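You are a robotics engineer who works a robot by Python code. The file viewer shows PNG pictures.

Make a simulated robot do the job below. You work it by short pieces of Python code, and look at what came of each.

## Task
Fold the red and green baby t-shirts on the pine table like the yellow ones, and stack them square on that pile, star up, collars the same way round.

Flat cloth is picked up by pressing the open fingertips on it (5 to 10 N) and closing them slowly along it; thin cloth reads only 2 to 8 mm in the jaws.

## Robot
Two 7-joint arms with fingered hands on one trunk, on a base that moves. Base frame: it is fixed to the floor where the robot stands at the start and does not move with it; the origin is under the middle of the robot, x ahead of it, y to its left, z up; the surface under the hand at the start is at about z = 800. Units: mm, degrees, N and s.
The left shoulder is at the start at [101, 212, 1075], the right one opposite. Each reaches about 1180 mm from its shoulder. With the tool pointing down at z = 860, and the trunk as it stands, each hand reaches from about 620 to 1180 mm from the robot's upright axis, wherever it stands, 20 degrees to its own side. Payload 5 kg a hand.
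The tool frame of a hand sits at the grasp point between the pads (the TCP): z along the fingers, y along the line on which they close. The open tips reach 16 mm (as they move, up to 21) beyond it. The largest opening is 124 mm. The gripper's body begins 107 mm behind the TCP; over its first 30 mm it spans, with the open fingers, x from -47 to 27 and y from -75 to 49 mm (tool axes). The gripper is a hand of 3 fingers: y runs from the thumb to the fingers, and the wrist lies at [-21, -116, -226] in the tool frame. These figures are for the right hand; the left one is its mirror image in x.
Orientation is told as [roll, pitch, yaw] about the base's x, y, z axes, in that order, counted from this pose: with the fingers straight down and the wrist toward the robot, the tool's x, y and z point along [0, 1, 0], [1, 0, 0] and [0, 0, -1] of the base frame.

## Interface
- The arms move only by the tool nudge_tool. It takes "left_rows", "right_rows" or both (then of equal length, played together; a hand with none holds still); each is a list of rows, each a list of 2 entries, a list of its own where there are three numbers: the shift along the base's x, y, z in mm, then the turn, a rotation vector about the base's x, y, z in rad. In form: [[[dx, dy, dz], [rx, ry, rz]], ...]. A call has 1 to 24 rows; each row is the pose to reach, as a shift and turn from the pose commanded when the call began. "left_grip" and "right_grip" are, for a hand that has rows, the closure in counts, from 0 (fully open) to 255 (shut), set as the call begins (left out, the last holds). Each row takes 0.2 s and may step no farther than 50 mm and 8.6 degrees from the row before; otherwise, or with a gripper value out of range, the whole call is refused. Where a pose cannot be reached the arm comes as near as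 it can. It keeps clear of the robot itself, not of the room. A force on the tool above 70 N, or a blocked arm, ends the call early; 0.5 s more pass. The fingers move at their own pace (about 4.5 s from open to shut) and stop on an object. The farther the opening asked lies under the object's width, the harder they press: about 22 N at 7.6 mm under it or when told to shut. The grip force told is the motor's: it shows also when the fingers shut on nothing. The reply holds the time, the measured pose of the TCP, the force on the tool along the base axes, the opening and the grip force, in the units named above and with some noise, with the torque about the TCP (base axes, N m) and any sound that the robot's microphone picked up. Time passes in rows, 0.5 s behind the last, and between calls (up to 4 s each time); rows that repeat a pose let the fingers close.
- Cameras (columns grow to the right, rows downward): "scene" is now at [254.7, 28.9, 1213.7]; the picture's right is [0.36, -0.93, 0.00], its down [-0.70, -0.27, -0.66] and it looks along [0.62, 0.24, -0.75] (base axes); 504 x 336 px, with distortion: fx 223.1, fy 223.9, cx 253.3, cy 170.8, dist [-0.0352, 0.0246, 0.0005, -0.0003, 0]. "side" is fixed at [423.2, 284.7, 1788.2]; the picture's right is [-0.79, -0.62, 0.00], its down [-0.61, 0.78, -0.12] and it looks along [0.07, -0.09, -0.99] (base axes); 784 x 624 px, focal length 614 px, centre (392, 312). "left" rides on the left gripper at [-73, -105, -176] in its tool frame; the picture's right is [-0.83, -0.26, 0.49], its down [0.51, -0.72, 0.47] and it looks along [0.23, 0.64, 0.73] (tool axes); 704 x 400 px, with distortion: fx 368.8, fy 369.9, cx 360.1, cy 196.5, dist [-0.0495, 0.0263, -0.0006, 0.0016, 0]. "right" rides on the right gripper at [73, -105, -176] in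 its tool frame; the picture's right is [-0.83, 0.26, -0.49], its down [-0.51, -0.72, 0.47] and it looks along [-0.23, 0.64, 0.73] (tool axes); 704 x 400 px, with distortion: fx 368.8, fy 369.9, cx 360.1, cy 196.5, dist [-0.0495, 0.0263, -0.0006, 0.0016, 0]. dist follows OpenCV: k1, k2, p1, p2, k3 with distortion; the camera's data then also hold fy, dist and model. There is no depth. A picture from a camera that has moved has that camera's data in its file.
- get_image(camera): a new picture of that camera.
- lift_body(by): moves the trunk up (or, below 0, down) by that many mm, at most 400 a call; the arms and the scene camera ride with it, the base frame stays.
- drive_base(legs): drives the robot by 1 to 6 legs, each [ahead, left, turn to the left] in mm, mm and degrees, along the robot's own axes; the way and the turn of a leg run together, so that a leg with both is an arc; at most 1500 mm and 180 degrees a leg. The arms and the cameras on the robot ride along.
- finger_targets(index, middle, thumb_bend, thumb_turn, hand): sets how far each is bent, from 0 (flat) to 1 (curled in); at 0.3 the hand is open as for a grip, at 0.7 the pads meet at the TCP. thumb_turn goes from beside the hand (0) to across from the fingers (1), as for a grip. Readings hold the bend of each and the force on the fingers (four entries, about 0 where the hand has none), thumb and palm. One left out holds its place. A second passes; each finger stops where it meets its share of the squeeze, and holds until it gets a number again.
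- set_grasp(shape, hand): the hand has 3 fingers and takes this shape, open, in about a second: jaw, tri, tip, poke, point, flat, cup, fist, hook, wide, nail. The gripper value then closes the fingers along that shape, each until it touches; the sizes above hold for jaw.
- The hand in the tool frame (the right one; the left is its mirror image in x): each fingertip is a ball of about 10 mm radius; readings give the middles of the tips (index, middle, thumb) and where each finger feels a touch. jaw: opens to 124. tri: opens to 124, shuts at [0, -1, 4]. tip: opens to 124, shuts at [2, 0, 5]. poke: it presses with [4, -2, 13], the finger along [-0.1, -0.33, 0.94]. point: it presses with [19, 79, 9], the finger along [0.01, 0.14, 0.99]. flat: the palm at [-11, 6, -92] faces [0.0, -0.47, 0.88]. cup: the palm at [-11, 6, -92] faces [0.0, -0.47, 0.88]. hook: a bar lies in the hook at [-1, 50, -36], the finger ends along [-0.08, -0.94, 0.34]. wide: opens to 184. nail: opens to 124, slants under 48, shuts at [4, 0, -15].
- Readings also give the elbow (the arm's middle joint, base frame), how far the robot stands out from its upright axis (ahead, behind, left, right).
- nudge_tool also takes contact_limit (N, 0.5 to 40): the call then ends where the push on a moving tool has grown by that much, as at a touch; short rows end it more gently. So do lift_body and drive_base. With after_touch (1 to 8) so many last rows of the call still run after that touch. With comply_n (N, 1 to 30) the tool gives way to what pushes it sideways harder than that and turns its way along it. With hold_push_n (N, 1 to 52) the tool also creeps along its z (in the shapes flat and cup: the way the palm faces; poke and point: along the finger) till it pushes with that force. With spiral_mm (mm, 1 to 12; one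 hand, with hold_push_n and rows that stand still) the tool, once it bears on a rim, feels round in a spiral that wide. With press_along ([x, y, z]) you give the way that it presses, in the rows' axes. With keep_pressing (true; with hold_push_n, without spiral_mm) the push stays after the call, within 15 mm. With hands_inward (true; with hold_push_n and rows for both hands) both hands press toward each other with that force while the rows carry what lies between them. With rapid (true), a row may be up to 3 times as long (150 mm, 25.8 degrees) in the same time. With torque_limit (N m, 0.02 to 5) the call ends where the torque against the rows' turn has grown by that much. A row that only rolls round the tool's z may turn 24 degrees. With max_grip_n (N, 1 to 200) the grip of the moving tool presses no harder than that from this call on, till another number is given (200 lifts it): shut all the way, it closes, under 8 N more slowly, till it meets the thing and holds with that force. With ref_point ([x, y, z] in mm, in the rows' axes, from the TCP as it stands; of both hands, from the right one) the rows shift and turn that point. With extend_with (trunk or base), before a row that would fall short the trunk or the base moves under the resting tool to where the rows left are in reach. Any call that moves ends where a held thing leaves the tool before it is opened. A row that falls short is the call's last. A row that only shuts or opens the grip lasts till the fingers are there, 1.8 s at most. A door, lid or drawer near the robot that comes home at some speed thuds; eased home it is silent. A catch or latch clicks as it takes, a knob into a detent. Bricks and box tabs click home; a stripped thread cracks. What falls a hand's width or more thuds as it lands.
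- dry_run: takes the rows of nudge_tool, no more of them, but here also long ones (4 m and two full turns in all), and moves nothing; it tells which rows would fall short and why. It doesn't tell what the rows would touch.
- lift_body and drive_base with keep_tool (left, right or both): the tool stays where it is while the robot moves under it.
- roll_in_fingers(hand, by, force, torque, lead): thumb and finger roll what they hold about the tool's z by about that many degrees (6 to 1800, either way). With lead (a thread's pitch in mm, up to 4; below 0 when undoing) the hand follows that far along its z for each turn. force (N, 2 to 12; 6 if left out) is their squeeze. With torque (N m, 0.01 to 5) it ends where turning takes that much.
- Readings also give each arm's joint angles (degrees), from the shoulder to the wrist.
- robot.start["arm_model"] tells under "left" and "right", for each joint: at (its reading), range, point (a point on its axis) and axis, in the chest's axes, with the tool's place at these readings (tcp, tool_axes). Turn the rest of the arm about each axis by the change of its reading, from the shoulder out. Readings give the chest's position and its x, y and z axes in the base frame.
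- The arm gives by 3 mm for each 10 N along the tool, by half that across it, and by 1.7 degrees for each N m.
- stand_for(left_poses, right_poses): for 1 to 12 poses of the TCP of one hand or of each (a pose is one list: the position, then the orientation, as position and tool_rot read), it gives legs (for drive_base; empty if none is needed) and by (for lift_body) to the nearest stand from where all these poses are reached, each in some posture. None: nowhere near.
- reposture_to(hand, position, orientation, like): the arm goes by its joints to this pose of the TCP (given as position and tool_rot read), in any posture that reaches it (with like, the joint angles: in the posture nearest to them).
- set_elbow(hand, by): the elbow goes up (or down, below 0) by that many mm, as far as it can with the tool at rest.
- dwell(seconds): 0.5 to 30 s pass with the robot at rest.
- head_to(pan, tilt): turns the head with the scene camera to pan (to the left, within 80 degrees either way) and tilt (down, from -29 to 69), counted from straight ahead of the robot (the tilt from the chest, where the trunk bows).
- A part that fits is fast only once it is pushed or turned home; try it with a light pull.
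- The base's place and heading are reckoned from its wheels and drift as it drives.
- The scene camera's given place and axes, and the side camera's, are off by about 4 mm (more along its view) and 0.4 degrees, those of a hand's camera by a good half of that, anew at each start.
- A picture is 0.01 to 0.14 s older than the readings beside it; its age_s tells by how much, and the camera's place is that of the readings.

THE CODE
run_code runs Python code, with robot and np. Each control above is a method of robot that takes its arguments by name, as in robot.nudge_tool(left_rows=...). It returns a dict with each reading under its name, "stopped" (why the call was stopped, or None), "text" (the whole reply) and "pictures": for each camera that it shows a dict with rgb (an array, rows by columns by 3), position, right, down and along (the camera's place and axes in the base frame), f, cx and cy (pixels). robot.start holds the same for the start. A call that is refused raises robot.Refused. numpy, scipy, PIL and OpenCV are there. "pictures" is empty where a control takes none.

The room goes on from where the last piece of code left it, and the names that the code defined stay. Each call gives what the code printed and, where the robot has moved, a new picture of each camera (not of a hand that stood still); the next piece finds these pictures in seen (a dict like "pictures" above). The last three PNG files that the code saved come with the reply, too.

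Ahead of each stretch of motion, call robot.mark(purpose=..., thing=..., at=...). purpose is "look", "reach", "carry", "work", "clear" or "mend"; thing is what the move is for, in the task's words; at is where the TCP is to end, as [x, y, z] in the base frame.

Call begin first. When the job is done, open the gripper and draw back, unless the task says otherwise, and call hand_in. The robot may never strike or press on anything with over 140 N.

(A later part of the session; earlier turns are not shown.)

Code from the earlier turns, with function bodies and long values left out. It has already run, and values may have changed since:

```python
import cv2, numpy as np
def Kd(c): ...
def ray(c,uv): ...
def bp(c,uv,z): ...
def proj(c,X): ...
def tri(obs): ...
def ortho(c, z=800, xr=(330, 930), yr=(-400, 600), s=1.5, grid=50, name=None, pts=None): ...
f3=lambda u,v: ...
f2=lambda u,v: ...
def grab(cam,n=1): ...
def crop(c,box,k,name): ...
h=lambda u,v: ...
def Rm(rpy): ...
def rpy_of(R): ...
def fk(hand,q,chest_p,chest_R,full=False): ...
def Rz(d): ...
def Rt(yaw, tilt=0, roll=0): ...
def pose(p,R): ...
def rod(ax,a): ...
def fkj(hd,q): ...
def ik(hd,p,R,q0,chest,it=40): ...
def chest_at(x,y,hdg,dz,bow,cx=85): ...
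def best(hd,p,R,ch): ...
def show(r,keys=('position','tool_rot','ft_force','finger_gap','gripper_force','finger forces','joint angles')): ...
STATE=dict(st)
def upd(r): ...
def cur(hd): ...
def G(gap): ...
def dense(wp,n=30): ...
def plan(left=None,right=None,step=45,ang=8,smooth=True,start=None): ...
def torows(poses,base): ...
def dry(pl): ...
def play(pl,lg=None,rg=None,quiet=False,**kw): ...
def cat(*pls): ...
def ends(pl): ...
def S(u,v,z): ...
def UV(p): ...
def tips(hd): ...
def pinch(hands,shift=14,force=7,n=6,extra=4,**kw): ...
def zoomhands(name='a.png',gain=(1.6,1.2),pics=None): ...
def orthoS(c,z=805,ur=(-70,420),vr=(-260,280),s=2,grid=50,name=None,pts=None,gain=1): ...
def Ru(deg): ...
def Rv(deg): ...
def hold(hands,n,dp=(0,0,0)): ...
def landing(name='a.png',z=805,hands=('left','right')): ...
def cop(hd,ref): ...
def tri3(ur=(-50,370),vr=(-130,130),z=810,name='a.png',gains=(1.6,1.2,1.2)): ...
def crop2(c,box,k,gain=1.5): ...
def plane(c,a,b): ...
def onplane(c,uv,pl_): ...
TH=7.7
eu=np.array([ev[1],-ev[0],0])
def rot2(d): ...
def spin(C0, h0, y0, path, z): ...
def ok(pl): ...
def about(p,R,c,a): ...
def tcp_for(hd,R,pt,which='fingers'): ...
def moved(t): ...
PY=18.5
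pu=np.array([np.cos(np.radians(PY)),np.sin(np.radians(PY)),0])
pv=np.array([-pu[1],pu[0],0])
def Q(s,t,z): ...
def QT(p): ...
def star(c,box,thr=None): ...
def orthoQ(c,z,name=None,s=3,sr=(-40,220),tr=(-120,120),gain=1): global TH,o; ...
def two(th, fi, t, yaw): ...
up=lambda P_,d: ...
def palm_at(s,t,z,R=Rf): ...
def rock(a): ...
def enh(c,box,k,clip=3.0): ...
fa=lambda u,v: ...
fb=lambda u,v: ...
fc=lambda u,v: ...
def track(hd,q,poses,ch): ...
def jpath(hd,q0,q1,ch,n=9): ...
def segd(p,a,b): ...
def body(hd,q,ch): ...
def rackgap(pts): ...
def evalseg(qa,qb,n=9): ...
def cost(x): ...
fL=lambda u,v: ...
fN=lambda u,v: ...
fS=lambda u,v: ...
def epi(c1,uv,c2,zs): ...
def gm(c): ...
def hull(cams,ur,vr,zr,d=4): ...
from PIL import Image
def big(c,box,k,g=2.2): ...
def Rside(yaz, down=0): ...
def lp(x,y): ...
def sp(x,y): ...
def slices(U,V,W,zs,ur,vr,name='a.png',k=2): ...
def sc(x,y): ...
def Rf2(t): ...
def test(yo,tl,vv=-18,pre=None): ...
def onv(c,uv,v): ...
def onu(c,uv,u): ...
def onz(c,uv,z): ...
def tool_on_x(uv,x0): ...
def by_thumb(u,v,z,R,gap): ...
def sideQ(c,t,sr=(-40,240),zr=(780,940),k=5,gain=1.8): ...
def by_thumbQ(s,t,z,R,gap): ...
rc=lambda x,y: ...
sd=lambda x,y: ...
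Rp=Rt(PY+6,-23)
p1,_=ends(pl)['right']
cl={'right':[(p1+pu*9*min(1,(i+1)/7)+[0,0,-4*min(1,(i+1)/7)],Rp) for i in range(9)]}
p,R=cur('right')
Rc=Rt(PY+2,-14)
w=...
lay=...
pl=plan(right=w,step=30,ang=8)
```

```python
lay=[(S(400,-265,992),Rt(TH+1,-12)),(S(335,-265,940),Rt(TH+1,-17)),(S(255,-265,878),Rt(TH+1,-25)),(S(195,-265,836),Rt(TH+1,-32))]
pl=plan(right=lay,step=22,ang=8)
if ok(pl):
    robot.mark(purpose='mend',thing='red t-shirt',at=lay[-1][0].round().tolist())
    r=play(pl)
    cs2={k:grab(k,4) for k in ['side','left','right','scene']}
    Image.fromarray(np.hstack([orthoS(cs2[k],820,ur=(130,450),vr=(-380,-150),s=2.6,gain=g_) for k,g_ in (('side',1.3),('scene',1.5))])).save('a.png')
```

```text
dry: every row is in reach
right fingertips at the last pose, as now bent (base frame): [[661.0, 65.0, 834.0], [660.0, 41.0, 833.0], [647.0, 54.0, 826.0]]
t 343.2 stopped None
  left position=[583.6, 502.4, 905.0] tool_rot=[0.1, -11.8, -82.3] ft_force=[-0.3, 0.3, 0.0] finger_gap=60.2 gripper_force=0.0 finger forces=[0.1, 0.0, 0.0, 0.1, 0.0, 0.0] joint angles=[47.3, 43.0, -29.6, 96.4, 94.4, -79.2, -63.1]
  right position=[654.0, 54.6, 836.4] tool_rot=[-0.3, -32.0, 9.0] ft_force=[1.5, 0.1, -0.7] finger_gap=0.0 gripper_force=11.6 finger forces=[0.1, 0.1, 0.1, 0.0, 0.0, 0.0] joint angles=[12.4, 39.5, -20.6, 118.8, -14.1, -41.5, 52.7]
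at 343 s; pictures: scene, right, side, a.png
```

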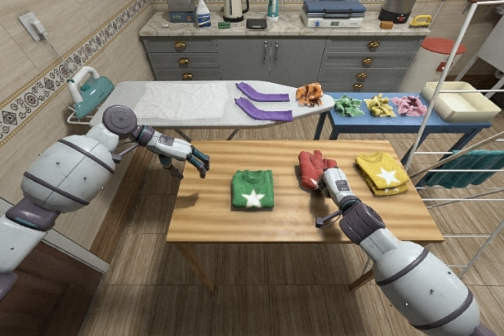

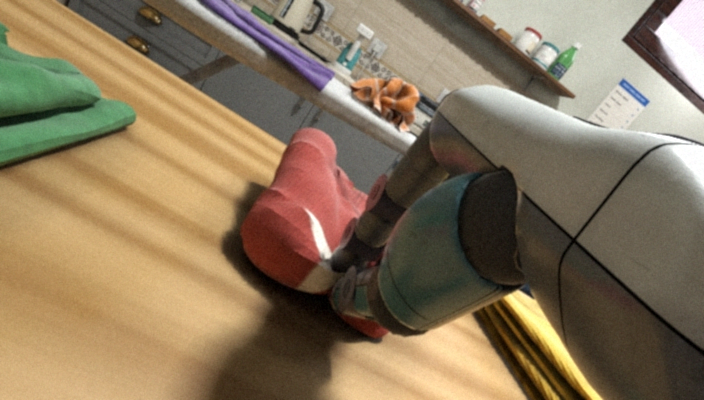

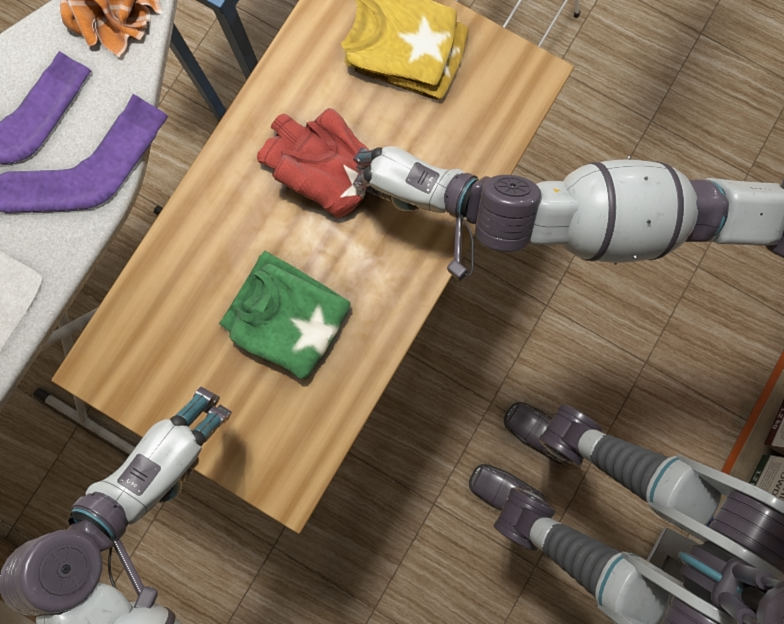

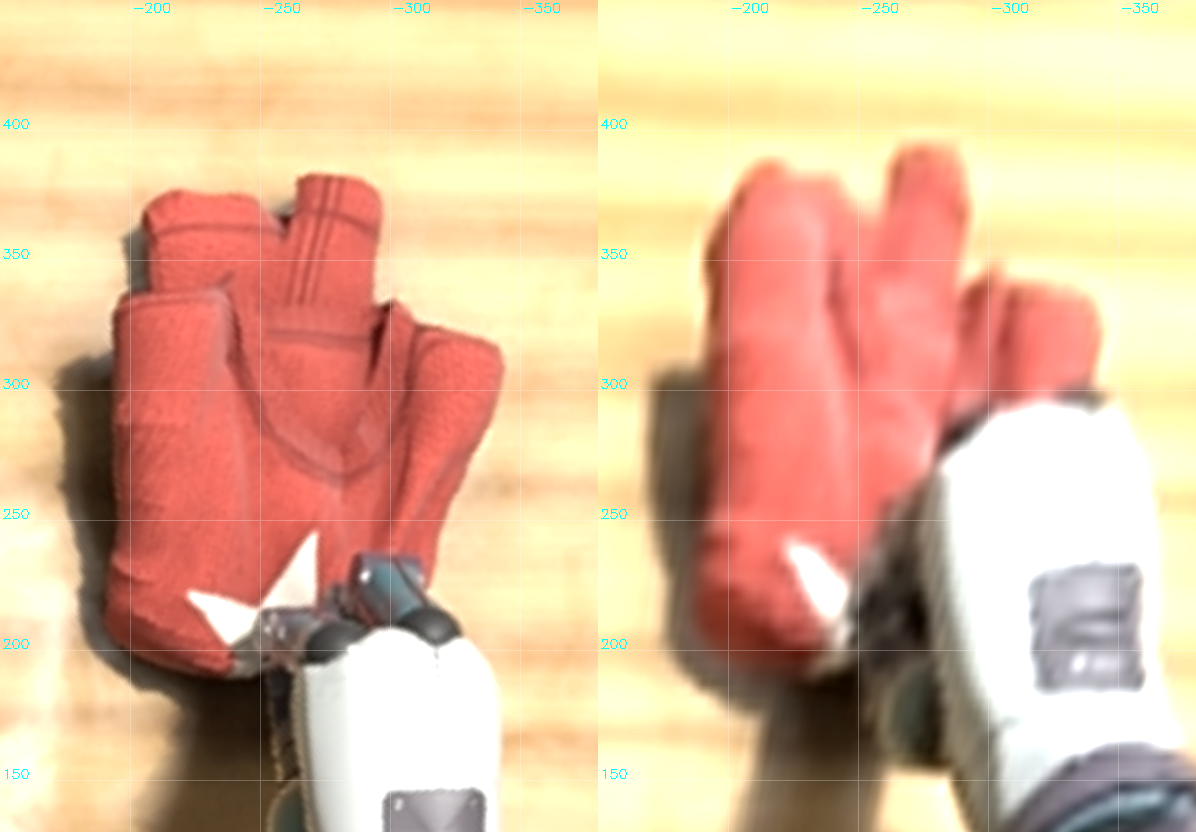

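```python
p,R=cur('right')
p0=hold(['right'],5,(0,0,6))
w=[(p-eu*14+[0,0,22],R),(S(165,-290,910),Rt(TH+6,-18)),(Q(20,90,930),Rt(PY,-8))]
pl=cat(p0,plan(right=w,step=35,ang=8,start=ends(p0)))
if ok(pl):
    robot.mark(purpose='clear',thing='red t-shirt',at=w[-1][0].round().tolist())
    r=play(pl,rg=G(34))
    cs2={k:grab(k,4) for k in ['side','left','right','scene']}
    Image.fromarray(np.hstack([orthoS(cs2[k],820,ur=(130,450),vr=(-380,-150),s=2.6,gain=g_) for k,g_ in (('side',1.3),('scene',1.5))])).save('a.png')
    Image.fromarray(sideQ(cs2['left'],68)).save('b.png')
```

```text
dry: every row is in reach
right fingertips at the last pose, as now bent (base frame): [[643.0, -113.0, 925.0], [647.0, -137.0, 925.0], [629.0, -127.0, 923.0]]
t 346.2 stopped None
  left position=[583.8, 502.3, 904.3] tool_rot=[0.0, -11.8, -82.3] ft_force=[-0.6, 0.4, -0.2] finger_gap=60.2 gripper_force=0.0 finger forces=[0.1, 0.0, 0.0, 0.0, 0.1, 0.1] joint angles=[47.2, 43.0, -29.6, 96.3, 94.4, -79.2, -63.1]
  right position=[640.4, -123.6, 929.5] tool_rot=[-0.1, -8.0, 18.3] ft_force=[0.3, 0.0, -0.2] finger_gap=33.0 gripper_force=0.1 finger forces=[0.1, 0.0, 0.0, 0.0, 0.0, 0.0] joint angles=[19.2, 78.9, -19.9, 118.1, 47.6, -39.4, 34.3]
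at 346 s; pictures: scene, right, side, a.png, b.png
```

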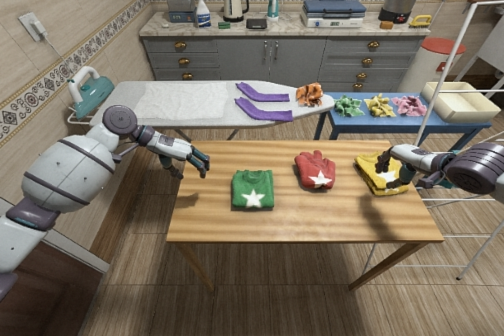

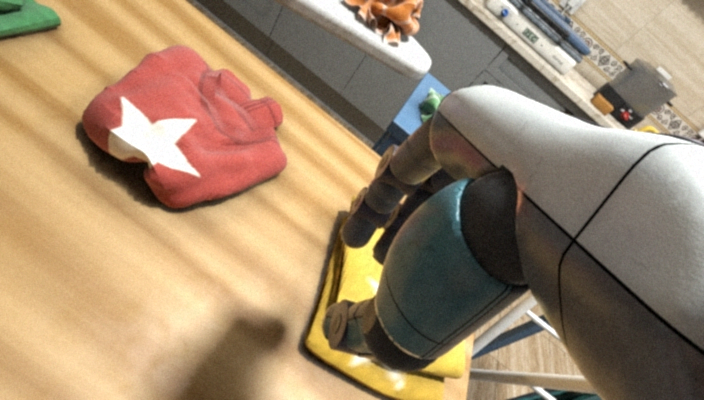

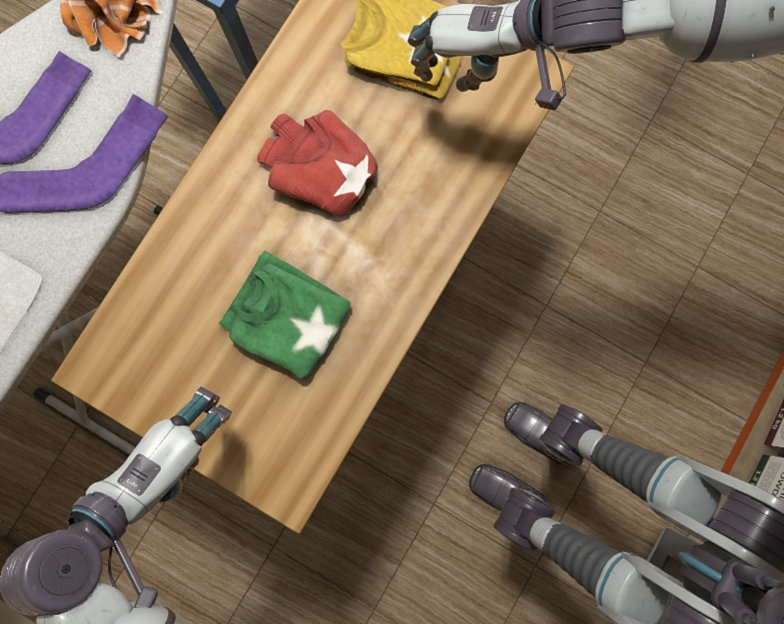

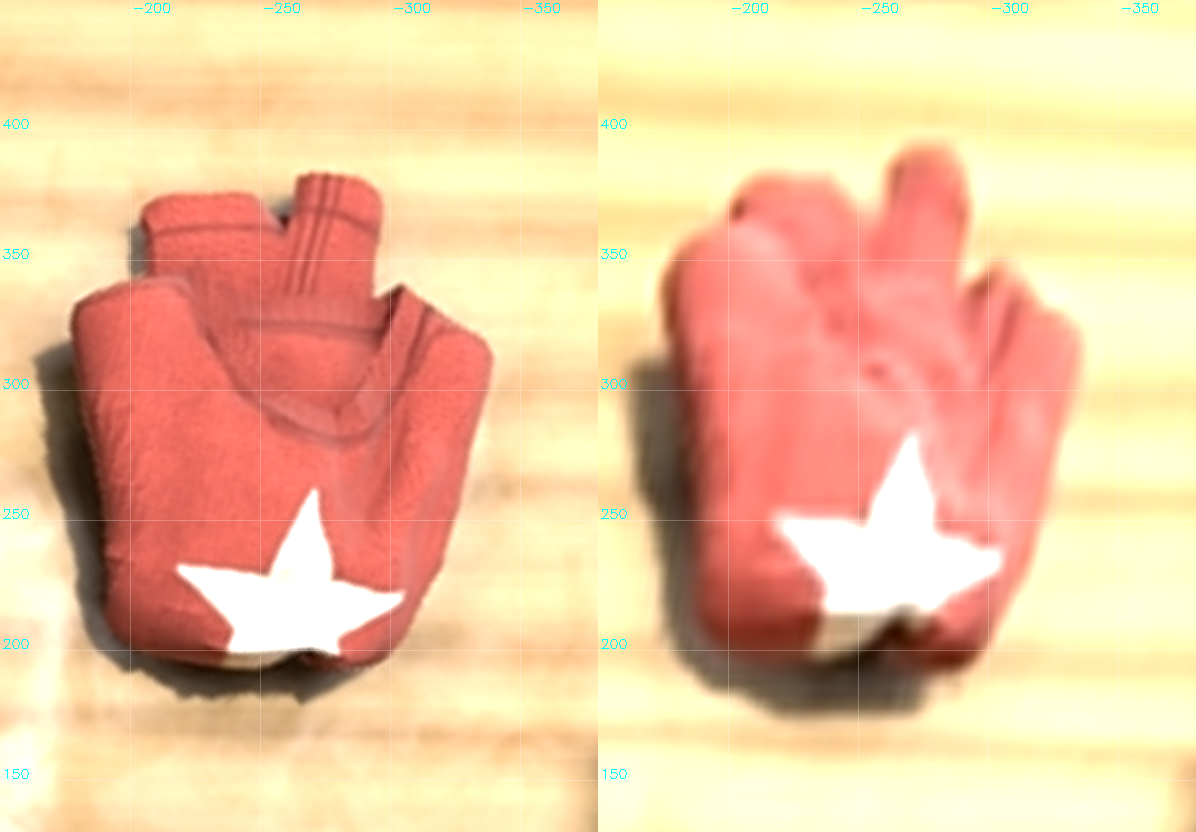

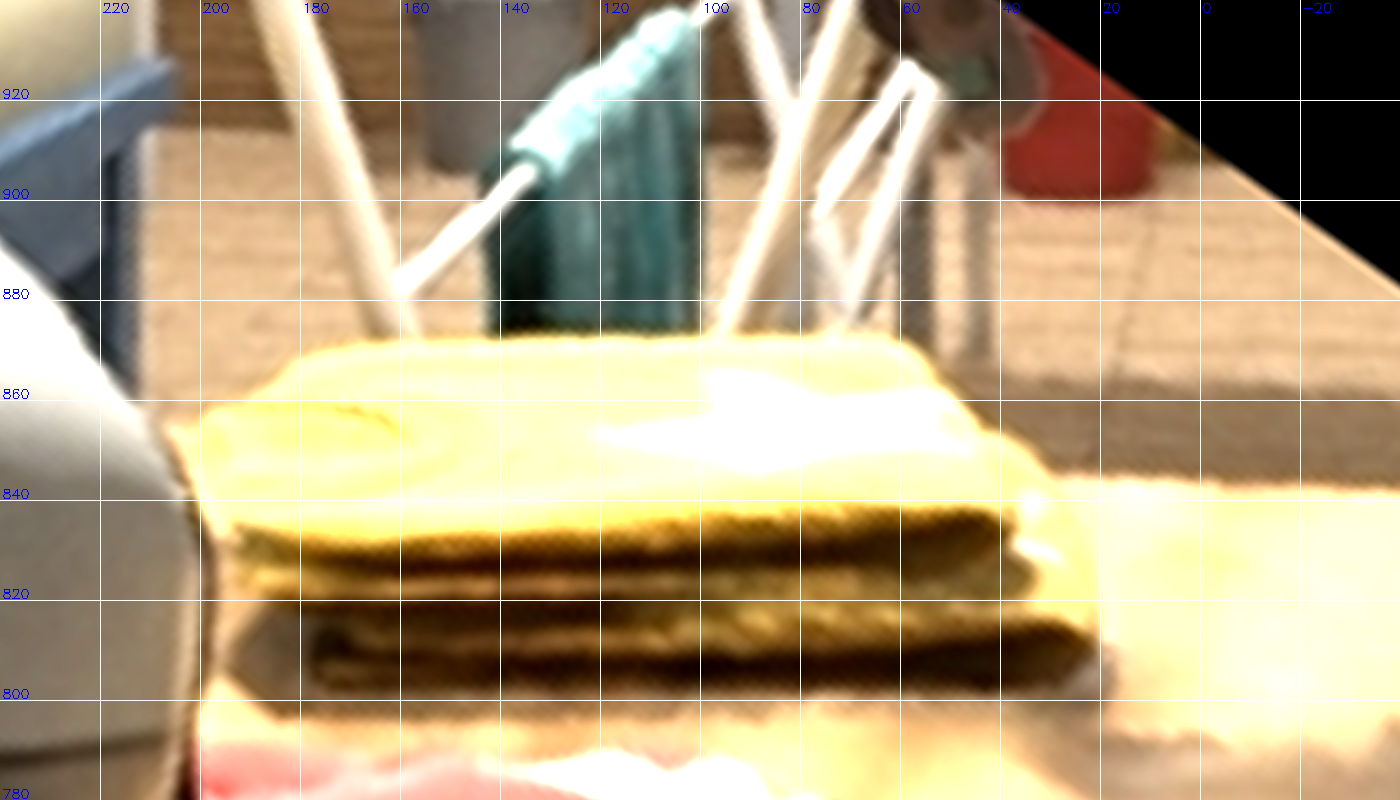

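```python
s0=dict(cs2['side']); s0['rgb']=robot.start['pictures']['side']['rgb']
Image.fromarray(np.hstack([orthoQ(c,836,s=3.2,gain=1.05,sr=(-40,240),tr=(-120,120)) for c in (s0,cs2['side'])])).save('a.png')
Image.fromarray(np.hstack([orthoQ(c,812,s=3.2,gain=1.05,sr=(-40,240),tr=(-120,120)) for c in (s0,cs2['side'])])).save('b.png')
```

```text
at 346 s; pictures: a.png, b.png
```

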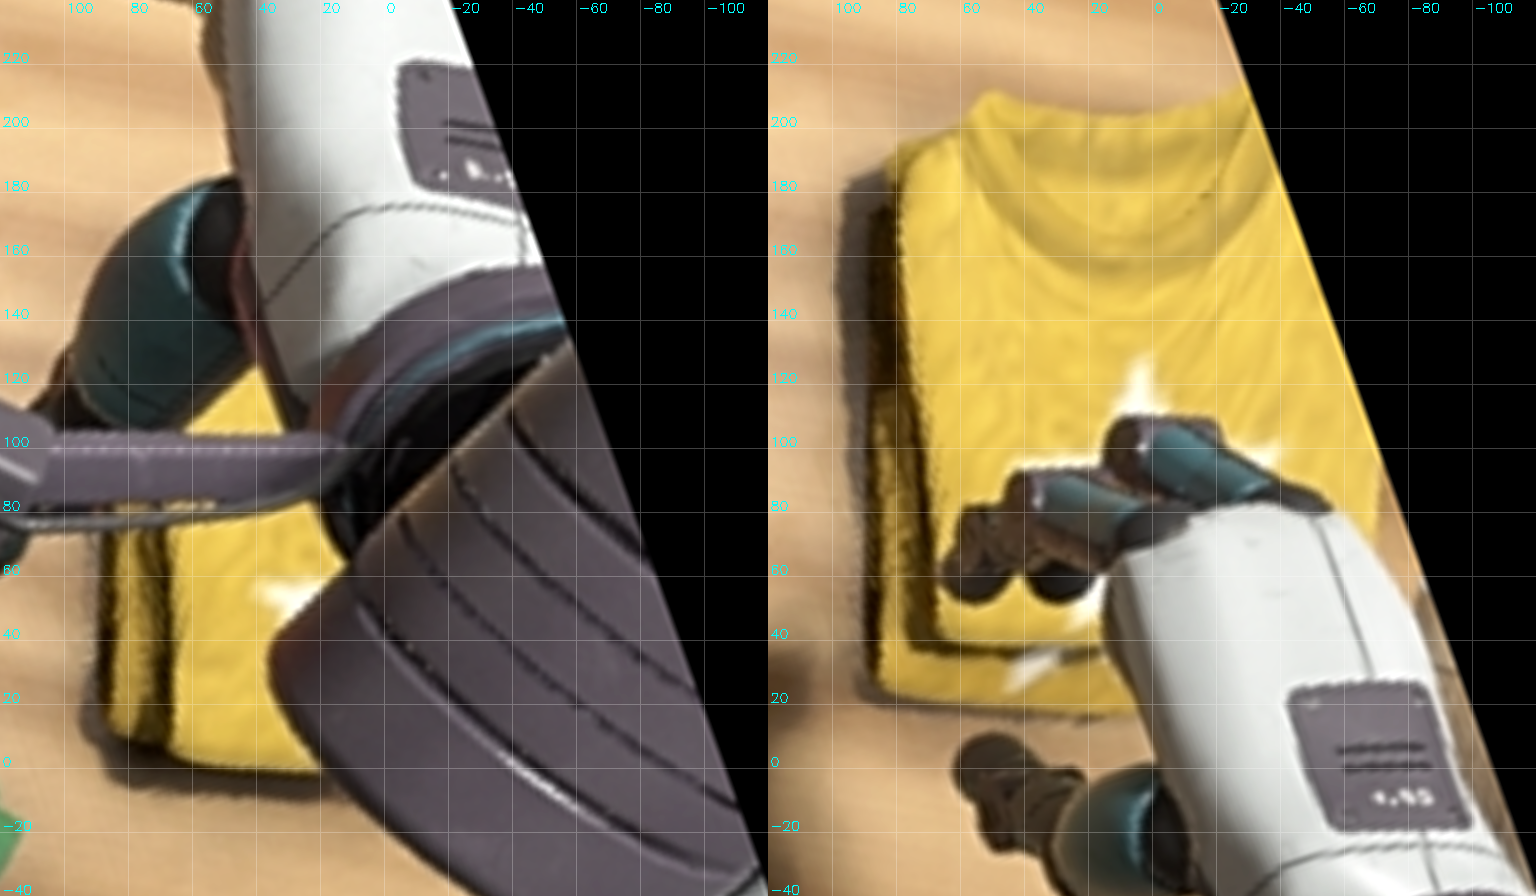

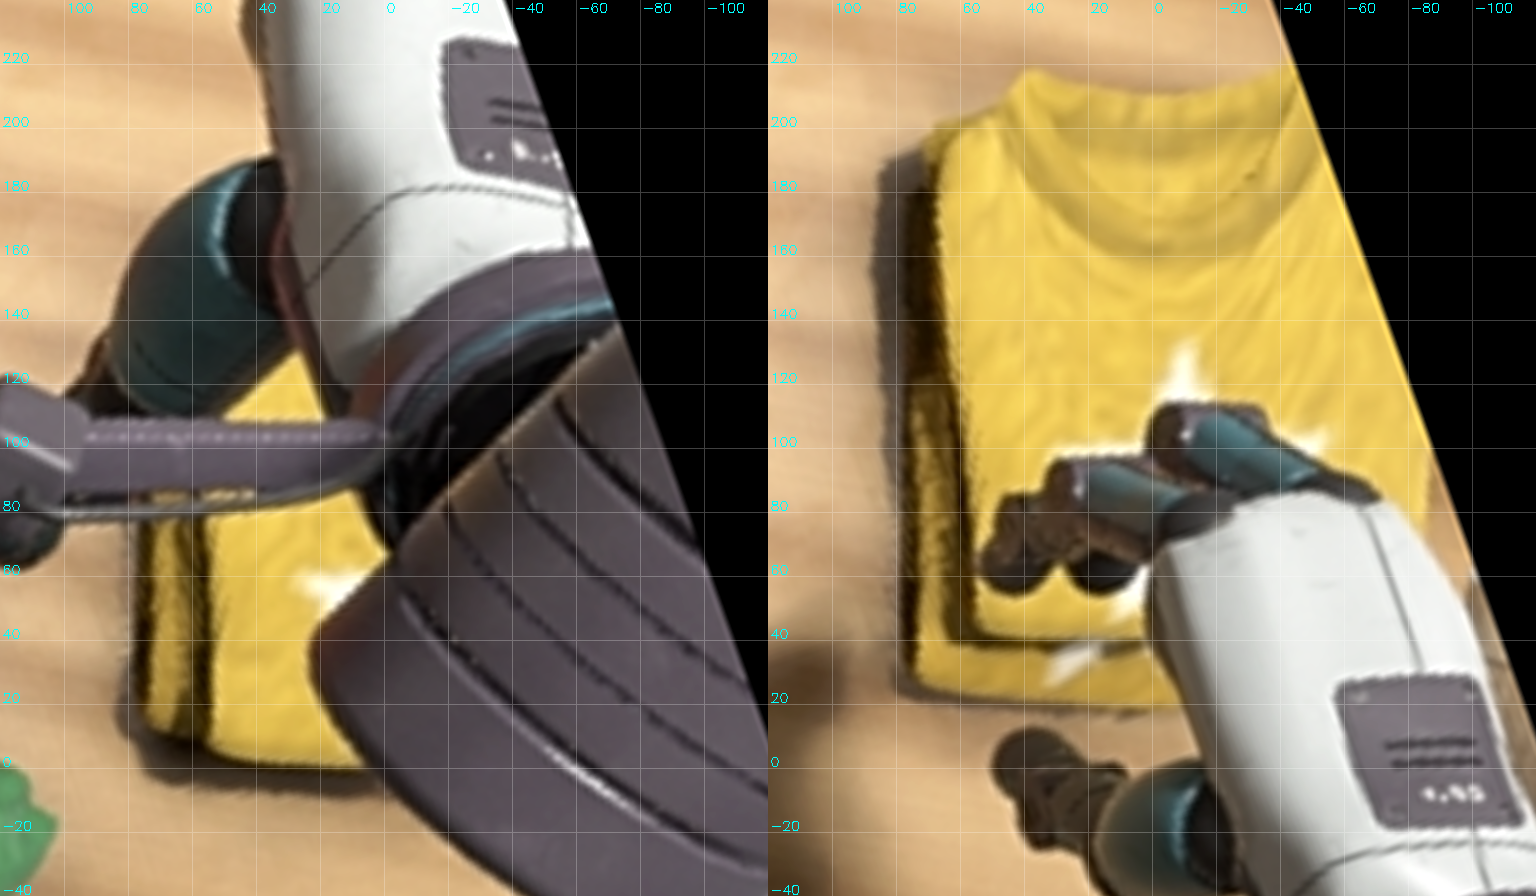

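```python
Rq=Rt(PY+2,-6)
def by_f(s,t,z,R=None): R=Rq if R is None else R; return (tcp_for('right',R,Q(s,t,z)),R)
w=[by_f(52,5,885),by_f(53,-12,856),by_f(53,-12,840)]
pl=plan(right=w,step=25)
dr=plan(right=[by_f(31,-11,840)],step=5,start=ends(pl))
if ok(cat(pl,dr)):
    robot.mark(purpose='mend',thing='yellow t-shirts',at=dr['right'][-1][0].round().tolist())
    r=play(pl)
    if not r['stopped']: r=play(dr)
    print(QT(tips('right')).round(0).T,tips('right')[:,2].round(0))
    cs2={k:grab(k,4) for k in ['side','left','right','scene']}
    Image.fromarray(np.hstack([big(cs2['right'],(140,80,440,400),2.8,1.2),orthoQ(cs2['side'],836,s=3.2,gain=1.05,sr=(-40,240),tr=(-120,120))])).save('a.png')
    Image.fromarray(sideQ(cs2['left'],68,gain=1.3)).save('b.png')
```

```text
dry: every row is in reach
right fingertips at the last pose, as now bent (base frame): [[676.0, -203.0, 840.0], [685.0, -227.0, 840.0], [628.0, -231.0, 835.0]]
t 347.9 stopped None
  left position=[583.0, 502.5, 904.6] tool_rot=[0.0, -11.8, -82.3] ft_force=[-0.3, 0.0, -0.2] finger_gap=60.2 gripper_force=0.1 finger forces=[0.0, 0.0, 0.0, 0.1, 0.1, 0.0] joint angles=[47.2, 43.0, -29.7, 96.3, 94.4, -79.2, -63.1]
  right position=[676.6, -214.5, 845.8] tool_rot=[0.1, -6.7, 20.7] ft_force=[-0.2, 0.5, 8.4] finger_gap=33.3 gripper_force=0.0 finger forces=[7.9, 0.9, 0.0, 0.0, 0.1, 0.0] joint angles=[22.4, 75.6, -26.3, 100.3, 65.6, -29.2, 8.0]
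t 349.5 stopped None
  left position=[583.1, 502.6, 904.4] tool_rot=[0.0, -11.8, -82.3] ft_force=[-0.1, 0.2, -0.1] finger_gap=60.2 gripper_force=0.1 finger forces=[0.0, 0.1, 0.1, 0.0, 0.0, 0.0] joint angles=[47.2, 43.0, -29.7, 96.3, 94.4, -79.2, -63.1]
  right position=[657.9, -221.4, 845.3] tool_rot=[0.2, -6.7, 20.2] ft_force=[4.8, 0.8, 14.1] finger_gap=33.7 gripper_force=0.1 finger forces=[14.9, 0.0, 0.1, 0.0, 0.0, 0.0] joint angles=[18.3, 78.9, -25.5, 102.3, 64.4, -25.8, 11.9]
[[ 38.   1.]
 [ 33. -24.]
 [-21.  -9.]] [843. 843. 838.]
at 350 s; pictures: scene, right, side, a.png, b.png
```

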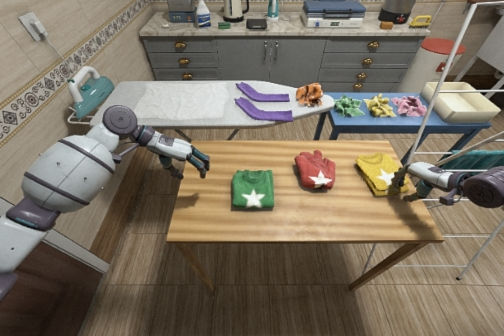

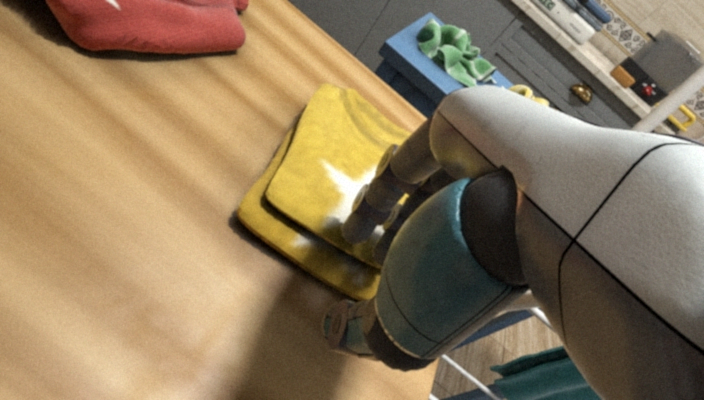

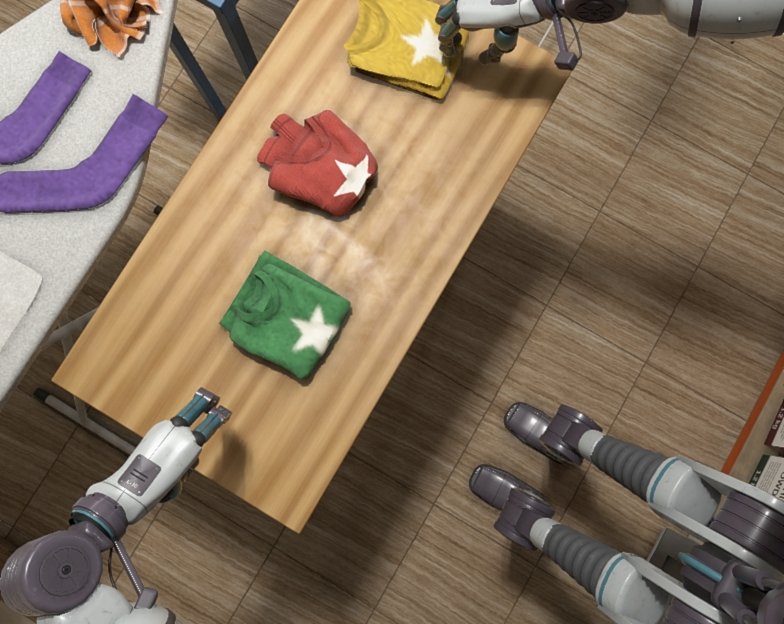

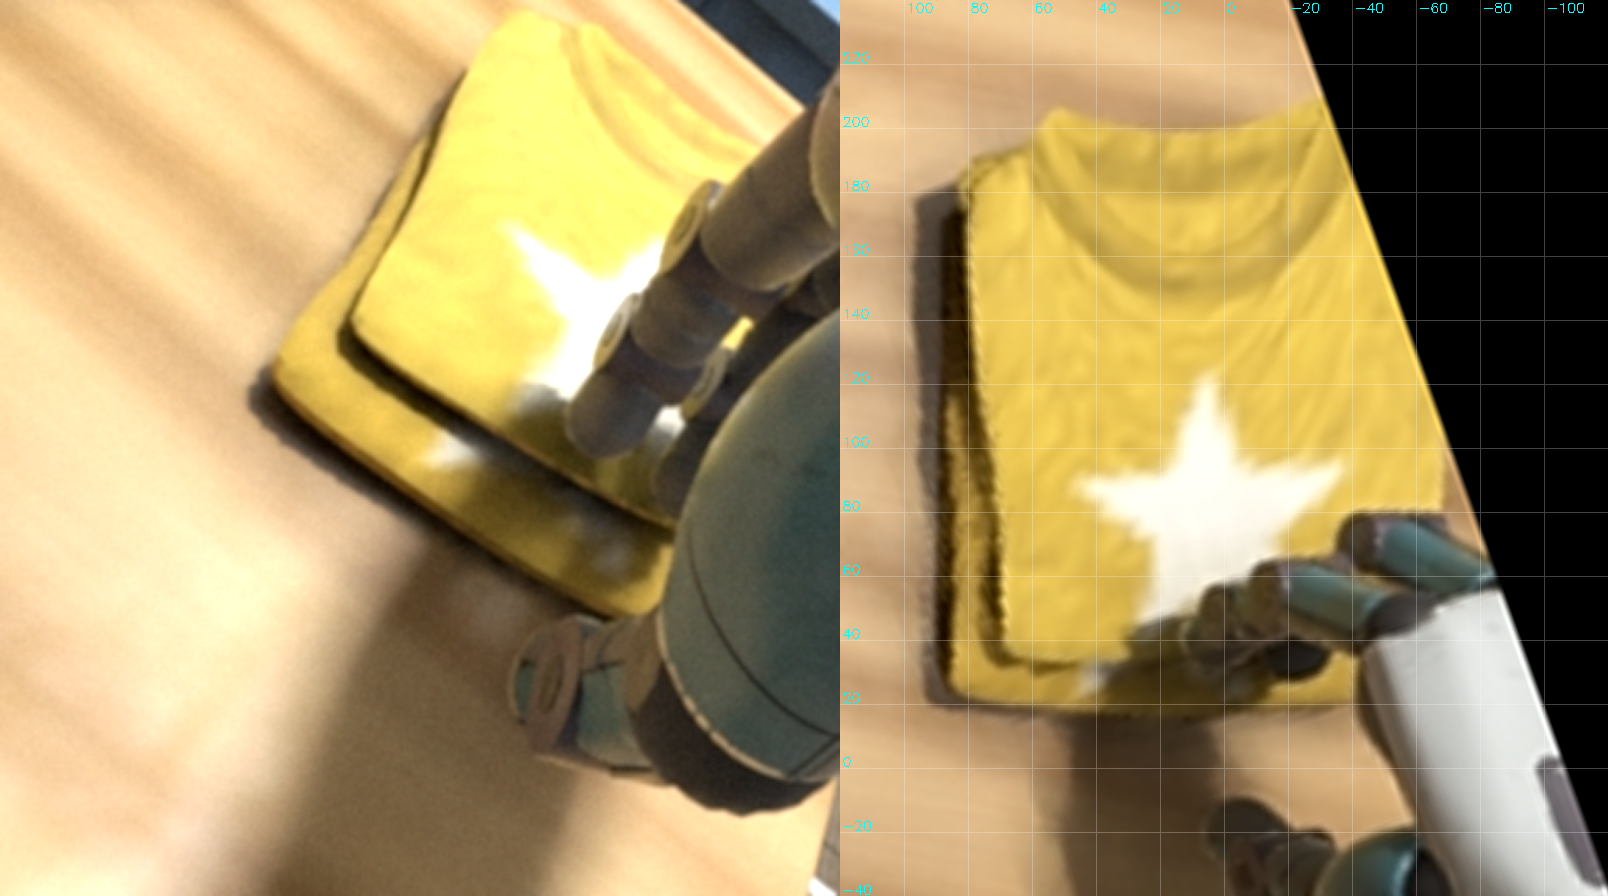

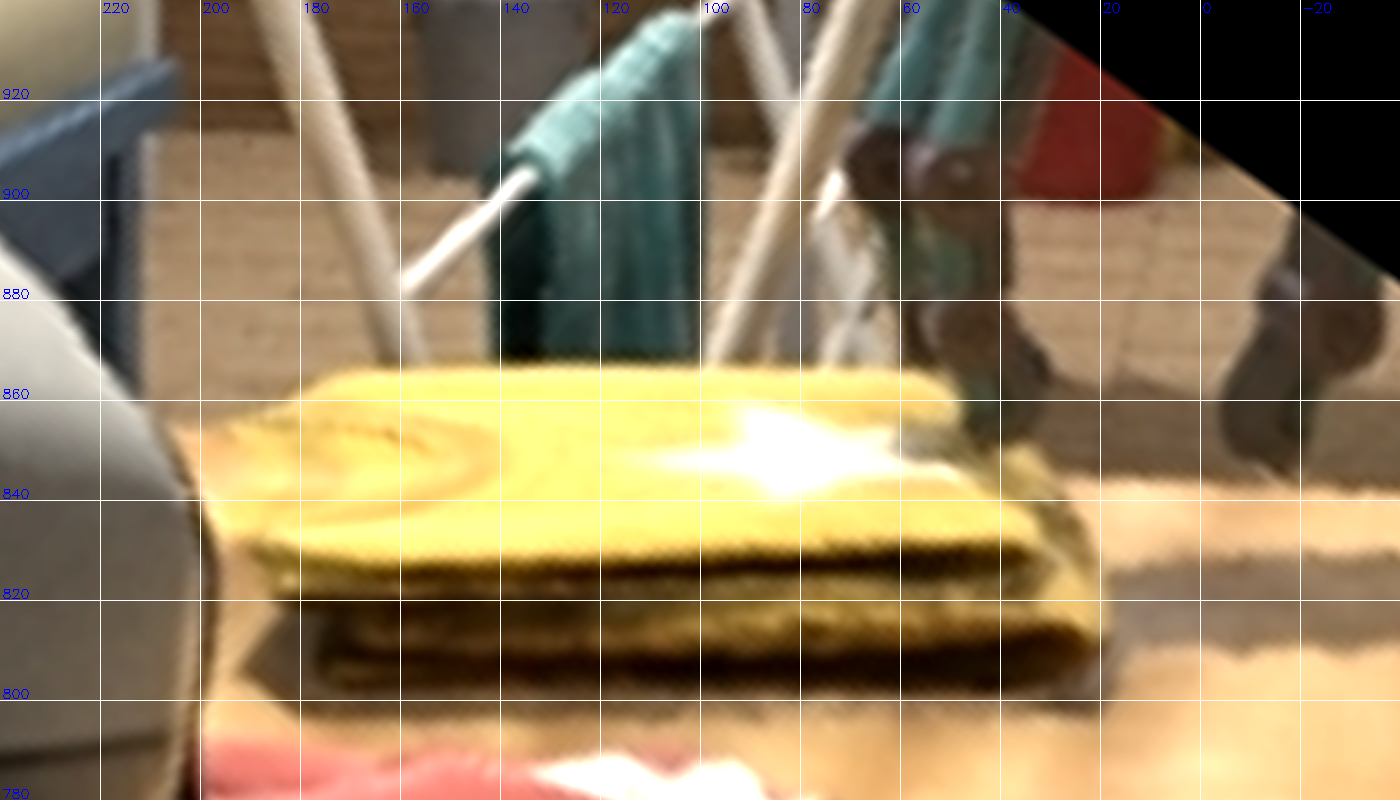

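```python
Rq=Rt(PY-1,30)
p,R=cur('right')
w=[(p+[0,0,30],R),by_f(150,0,890,Rt(PY,14)),by_f(226,3,862),by_f(226,3,828)]
pl=plan(right=w,step=35)
dr=plan(right=[by_f(196,1,828)],step=7,start=ends(pl))
q=np.array(STATE['right_joint angles'])
if ok(cat(pl,dr)):
    robot.mark(purpose='mend',thing='yellow t-shirts',at=dr['right'][-1][0].round().tolist())
    r=play(pl)
    if not r['stopped']: r=play(dr,contact_limit=6)
    print(QT(tips('right')).round(0).T,tips('right')[:,2].round(0),STATE['right_elbow'])
    cs2={k:grab(k,4) for k in ['side','left','right','scene']}
    Image.fromarray(np.hstack([orthoQ(cs2[k],836,s=3.2,gain=1.05,sr=(-40,240),tr=(-120,120)) for k in ('right','side')])).save('a.png')
    Image.fromarray(sideQ(cs2['left'],68,gain=1.3)).save('b.png')
```

```text
dry: every row is in reach
right fingertips at the last pose, as now bent (base frame): [[827.0, -141.0, 818.0], [832.0, -165.0, 821.0], [783.0, -164.0, 850.0]]
t 351.8 stopped None
  left position=[583.7, 502.0, 904.6] tool_rot=[0.0, -11.7, -82.4] ft_force=[-0.2, 0.1, -0.1] finger_gap=60.2 gripper_force=0.0 finger forces=[0.0, 0.0, 0.0, 0.0, 0.1, 0.0] joint angles=[47.3, 43.0, -29.6, 96.4, 94.4, -79.2, -63.1]
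  right position=[837.0, -144.4, 839.4] tool_rot=[-0.2, 31.4, 17.6] ft_force=[0.4, -0.2, 0.2] finger_gap=32.5 gripper_force=0.0 finger forces=[0.1, 0.1, 0.0, 0.0, 0.4, 0.0] joint angles=[69.4, 35.7, -36.2, 51.7, 49.8, -85.9, -9.2]
t 353.5 stopped None
  left position=[583.6, 501.9, 904.5] tool_rot=[0.0, -11.8, -82.3] ft_force=[-0.6, 0.2, 0.0] finger_gap=60.2 gripper_force=0.1 finger forces=[0.0, 0.0, 0.0, 0.0, 0.0, 0.0] joint angles=[47.2, 43.0, -29.6, 96.4, 94.4, -79.2, -63.1]
  right position=[812.2, -155.5, 846.2] tool_rot=[0.0, 30.1, 17.7] ft_force=[0.8, 0.0, -0.2] finger_gap=32.5 gripper_force=0.1 finger forces=[0.0, 0.2, 0.1, 0.0, 0.0, 0.1] joint angles=[64.9, 39.7, -34.1, 60.2, 51.4, -86.8, -6.7]
[[194.  13.]
 [194. -12.]
 [148.   6.]] [828. 828. 857.] [392.0, -229.1, 1094.1]
at 353 s; pictures: scene, right, side, a.png, b.png
```

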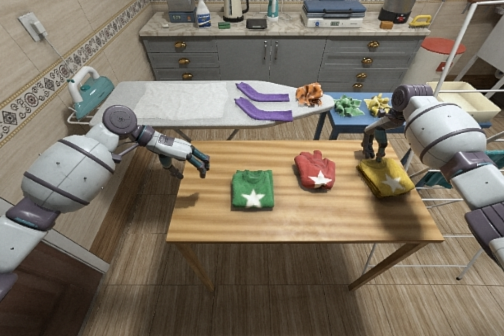

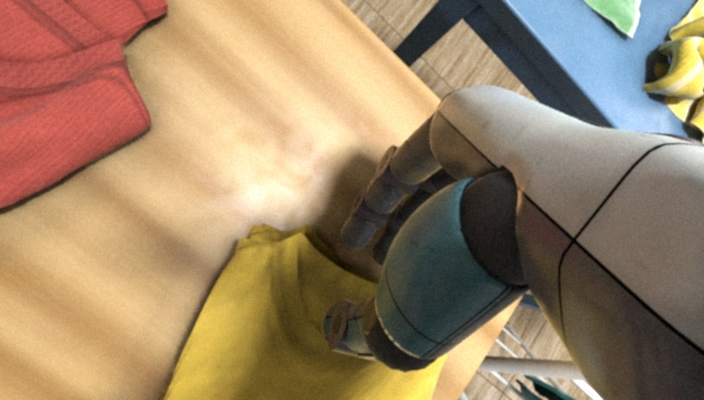

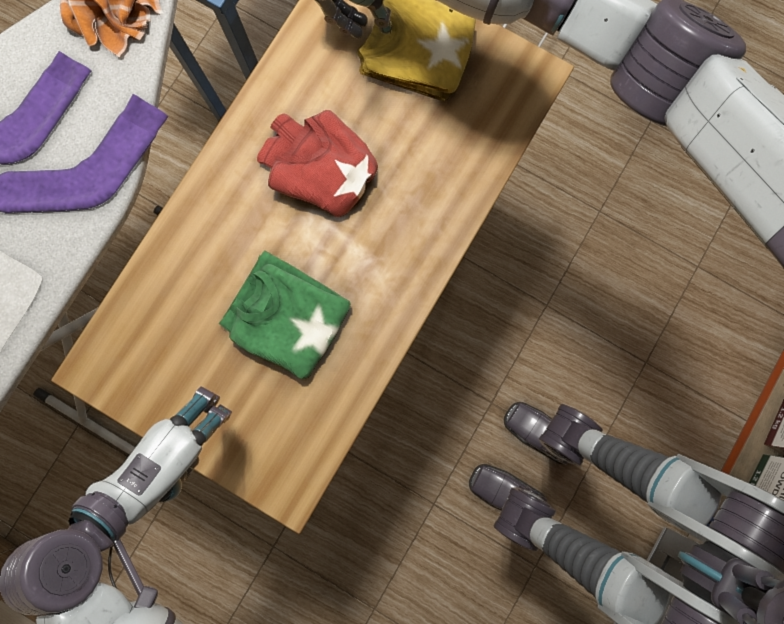

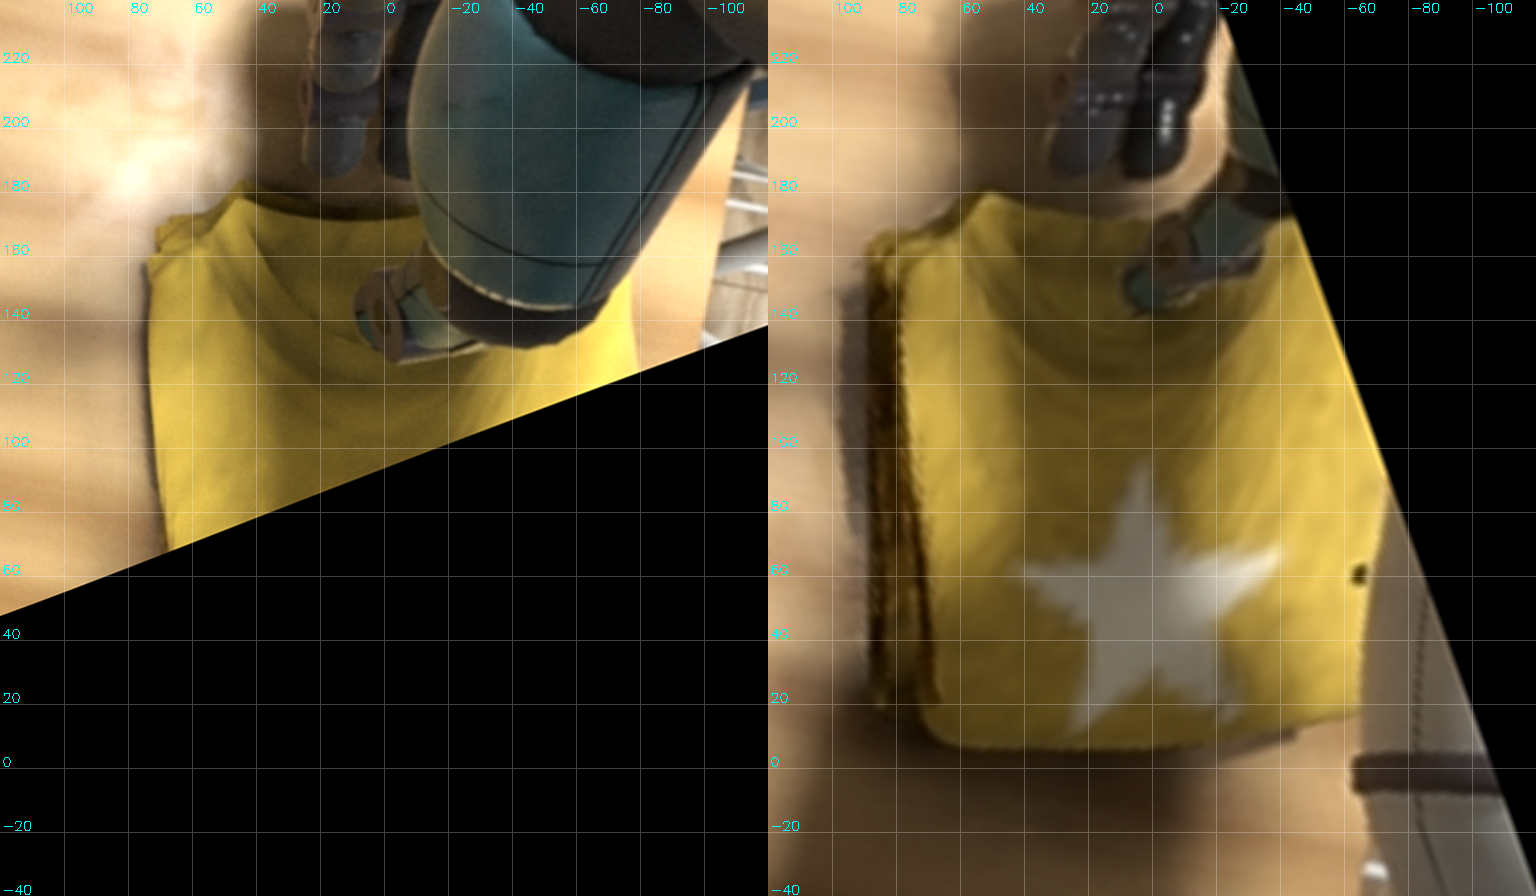

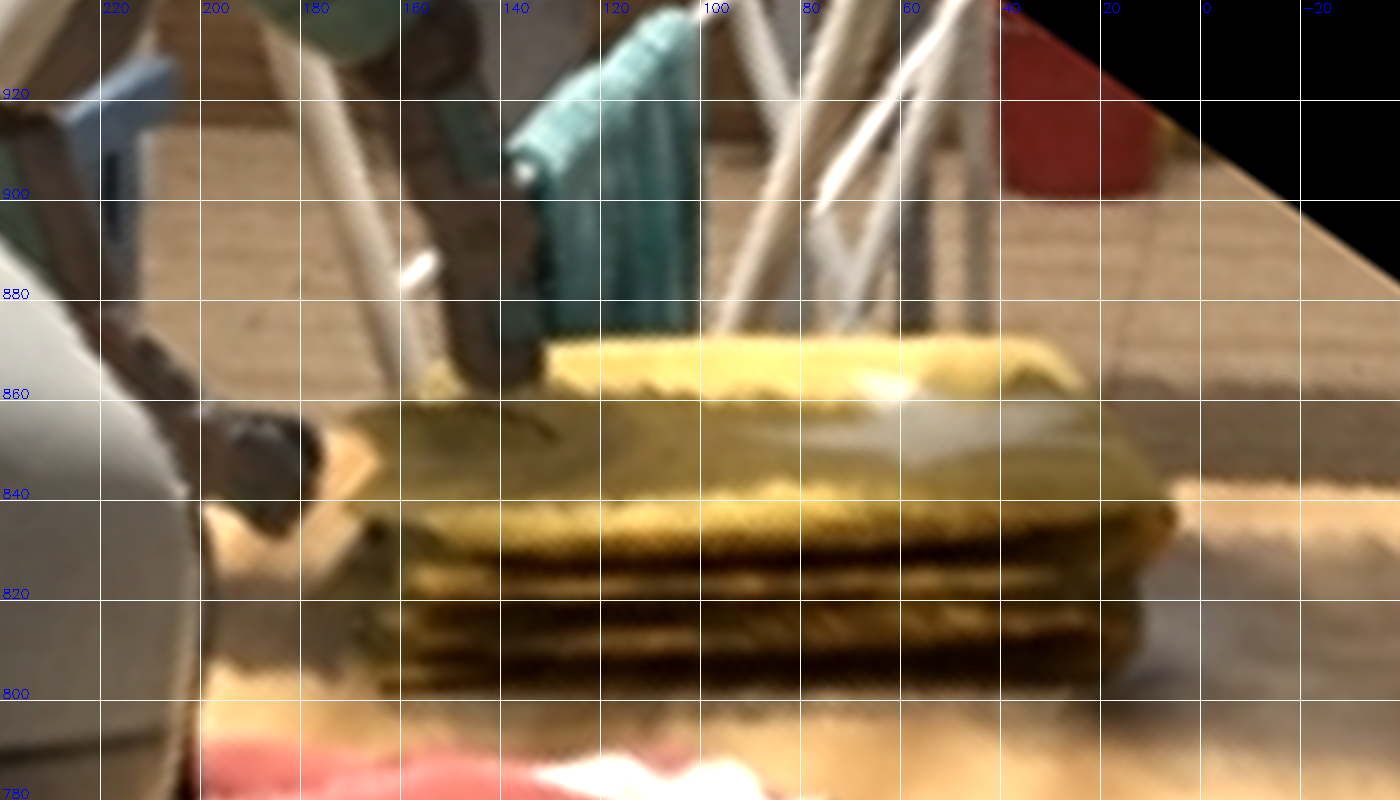

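```python
def thumb_pose(P,R,gap): return (np.array(P)-R@np.array([0,-(gap/2+10.3),3.4]),R)
YR,YL,TL=6,-45,-55
def carry_plan(vc,ztop,sF=8,tC=-1,yaw=PY+2,dep=24,half=45,hang=150):
    L=[];Rr_=[]
    def add(C,y,z,tl):
        d=np.array([-np.sin(np.radians(y)),np.cos(np.radians(y)),0]); C=np.array([C[0],C[1],z])
        L.append((C+d*half,Rt(y+YL,tl))); Rr_.append((C-d*half,Rt(y+YR,tl)))
    add(S(-10,vc,0),TH,860,TL); add(S(40,vc-10,0),TH,940,-50); add(S(130,vc-90,0),TH+2,1015,-45); add(S(250,-330,0),TH+8,1025,-45)
    add(Q(165,tC+25,0),yaw,ztop+hang+22,-45); add(Q(160,tC,0),yaw,ztop+hang-8,-45)
    n=len(L)
    add(Q(120,tC,0),yaw,ztop+105,-47); add(Q(70,tC,0),yaw,ztop+60,-51); add(Q(sF+dep,tC,0),yaw,ztop+24,TL)
    return L,Rr_,n
vc=30
RRe=Rt(TH+YR,TL); RLe=Rt(TH+YL,TL)
p,R=cur('right')
wr=[(p+pu*6+[0,0,60],R),(S(210,-340,935),Rt(TH+16,0)),(S(80,-135,900),Rt(TH+20,-20)),(S(0,-55,858),Rt(TH+10,-42)),thumb_pose(S(-21,vc-45,775),RRe,80)]
Rl=Rt(TH-90)
wl=[(S(195,160,900),Rt(TH-90,-9)),(S(210,110,895),Rt(TH-90,-5)),(S(225,40,885),Rl),(S(232,-8,870),Rl),(S(232,-11,848),Rl)]
L,Rr_,n=carry_plan(vc,837)
wl2=[(S(78,vc,830),Rl),(S(75,vc+20,880),Rl),(S(10,vc+110,865),Rt(TH-60,-38)),thumb_pose(S(-21,vc+45,775),RLe,80),(S(-12,vc+45,813),RLe)]
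wr2=[wr[-1]]*4+[(S(-12,vc-45,813),RRe)]
r=robot.dry_run(left_rows=torows(wl+wl2+L,cur('left')),right_rows=torows(wr+wr2+Rr_,cur('right'))); print(r['text'])
poleB=lambda z: np.array([880,-387,700])+(z-700)/610*np.array([-250,-26,610])
for p_,R_ in Rr_[3:]:
    wri=p_+R_@np.array([-21,-116,-226]); print(wri.round(0),round(min(np.linalg.norm(wri-poleB(z)) for z in range(700,1320,10))))
```

```text
every row is in reach
left fingertips at the last pose, as now bent (base frame): [[685.0, -182.0, 890.0], [695.0, -160.0, 891.0], [646.0, -155.0, 825.0]]
right fingertips at the last pose, as now bent (base frame): [[708.0, -231.0, 880.0], [720.0, -253.0, 880.0], [683.0, -253.0, 836.0]]
[ 513. -155. 1103.] 314
[ 607. -309. 1087.] 144
[ 610. -334. 1057.] 134
[ 570. -348. 1011.] 178
[ 518. -366.  949.] 243
[ 480. -379.  896.] 297
at 353 s; pictures: scene, side
```

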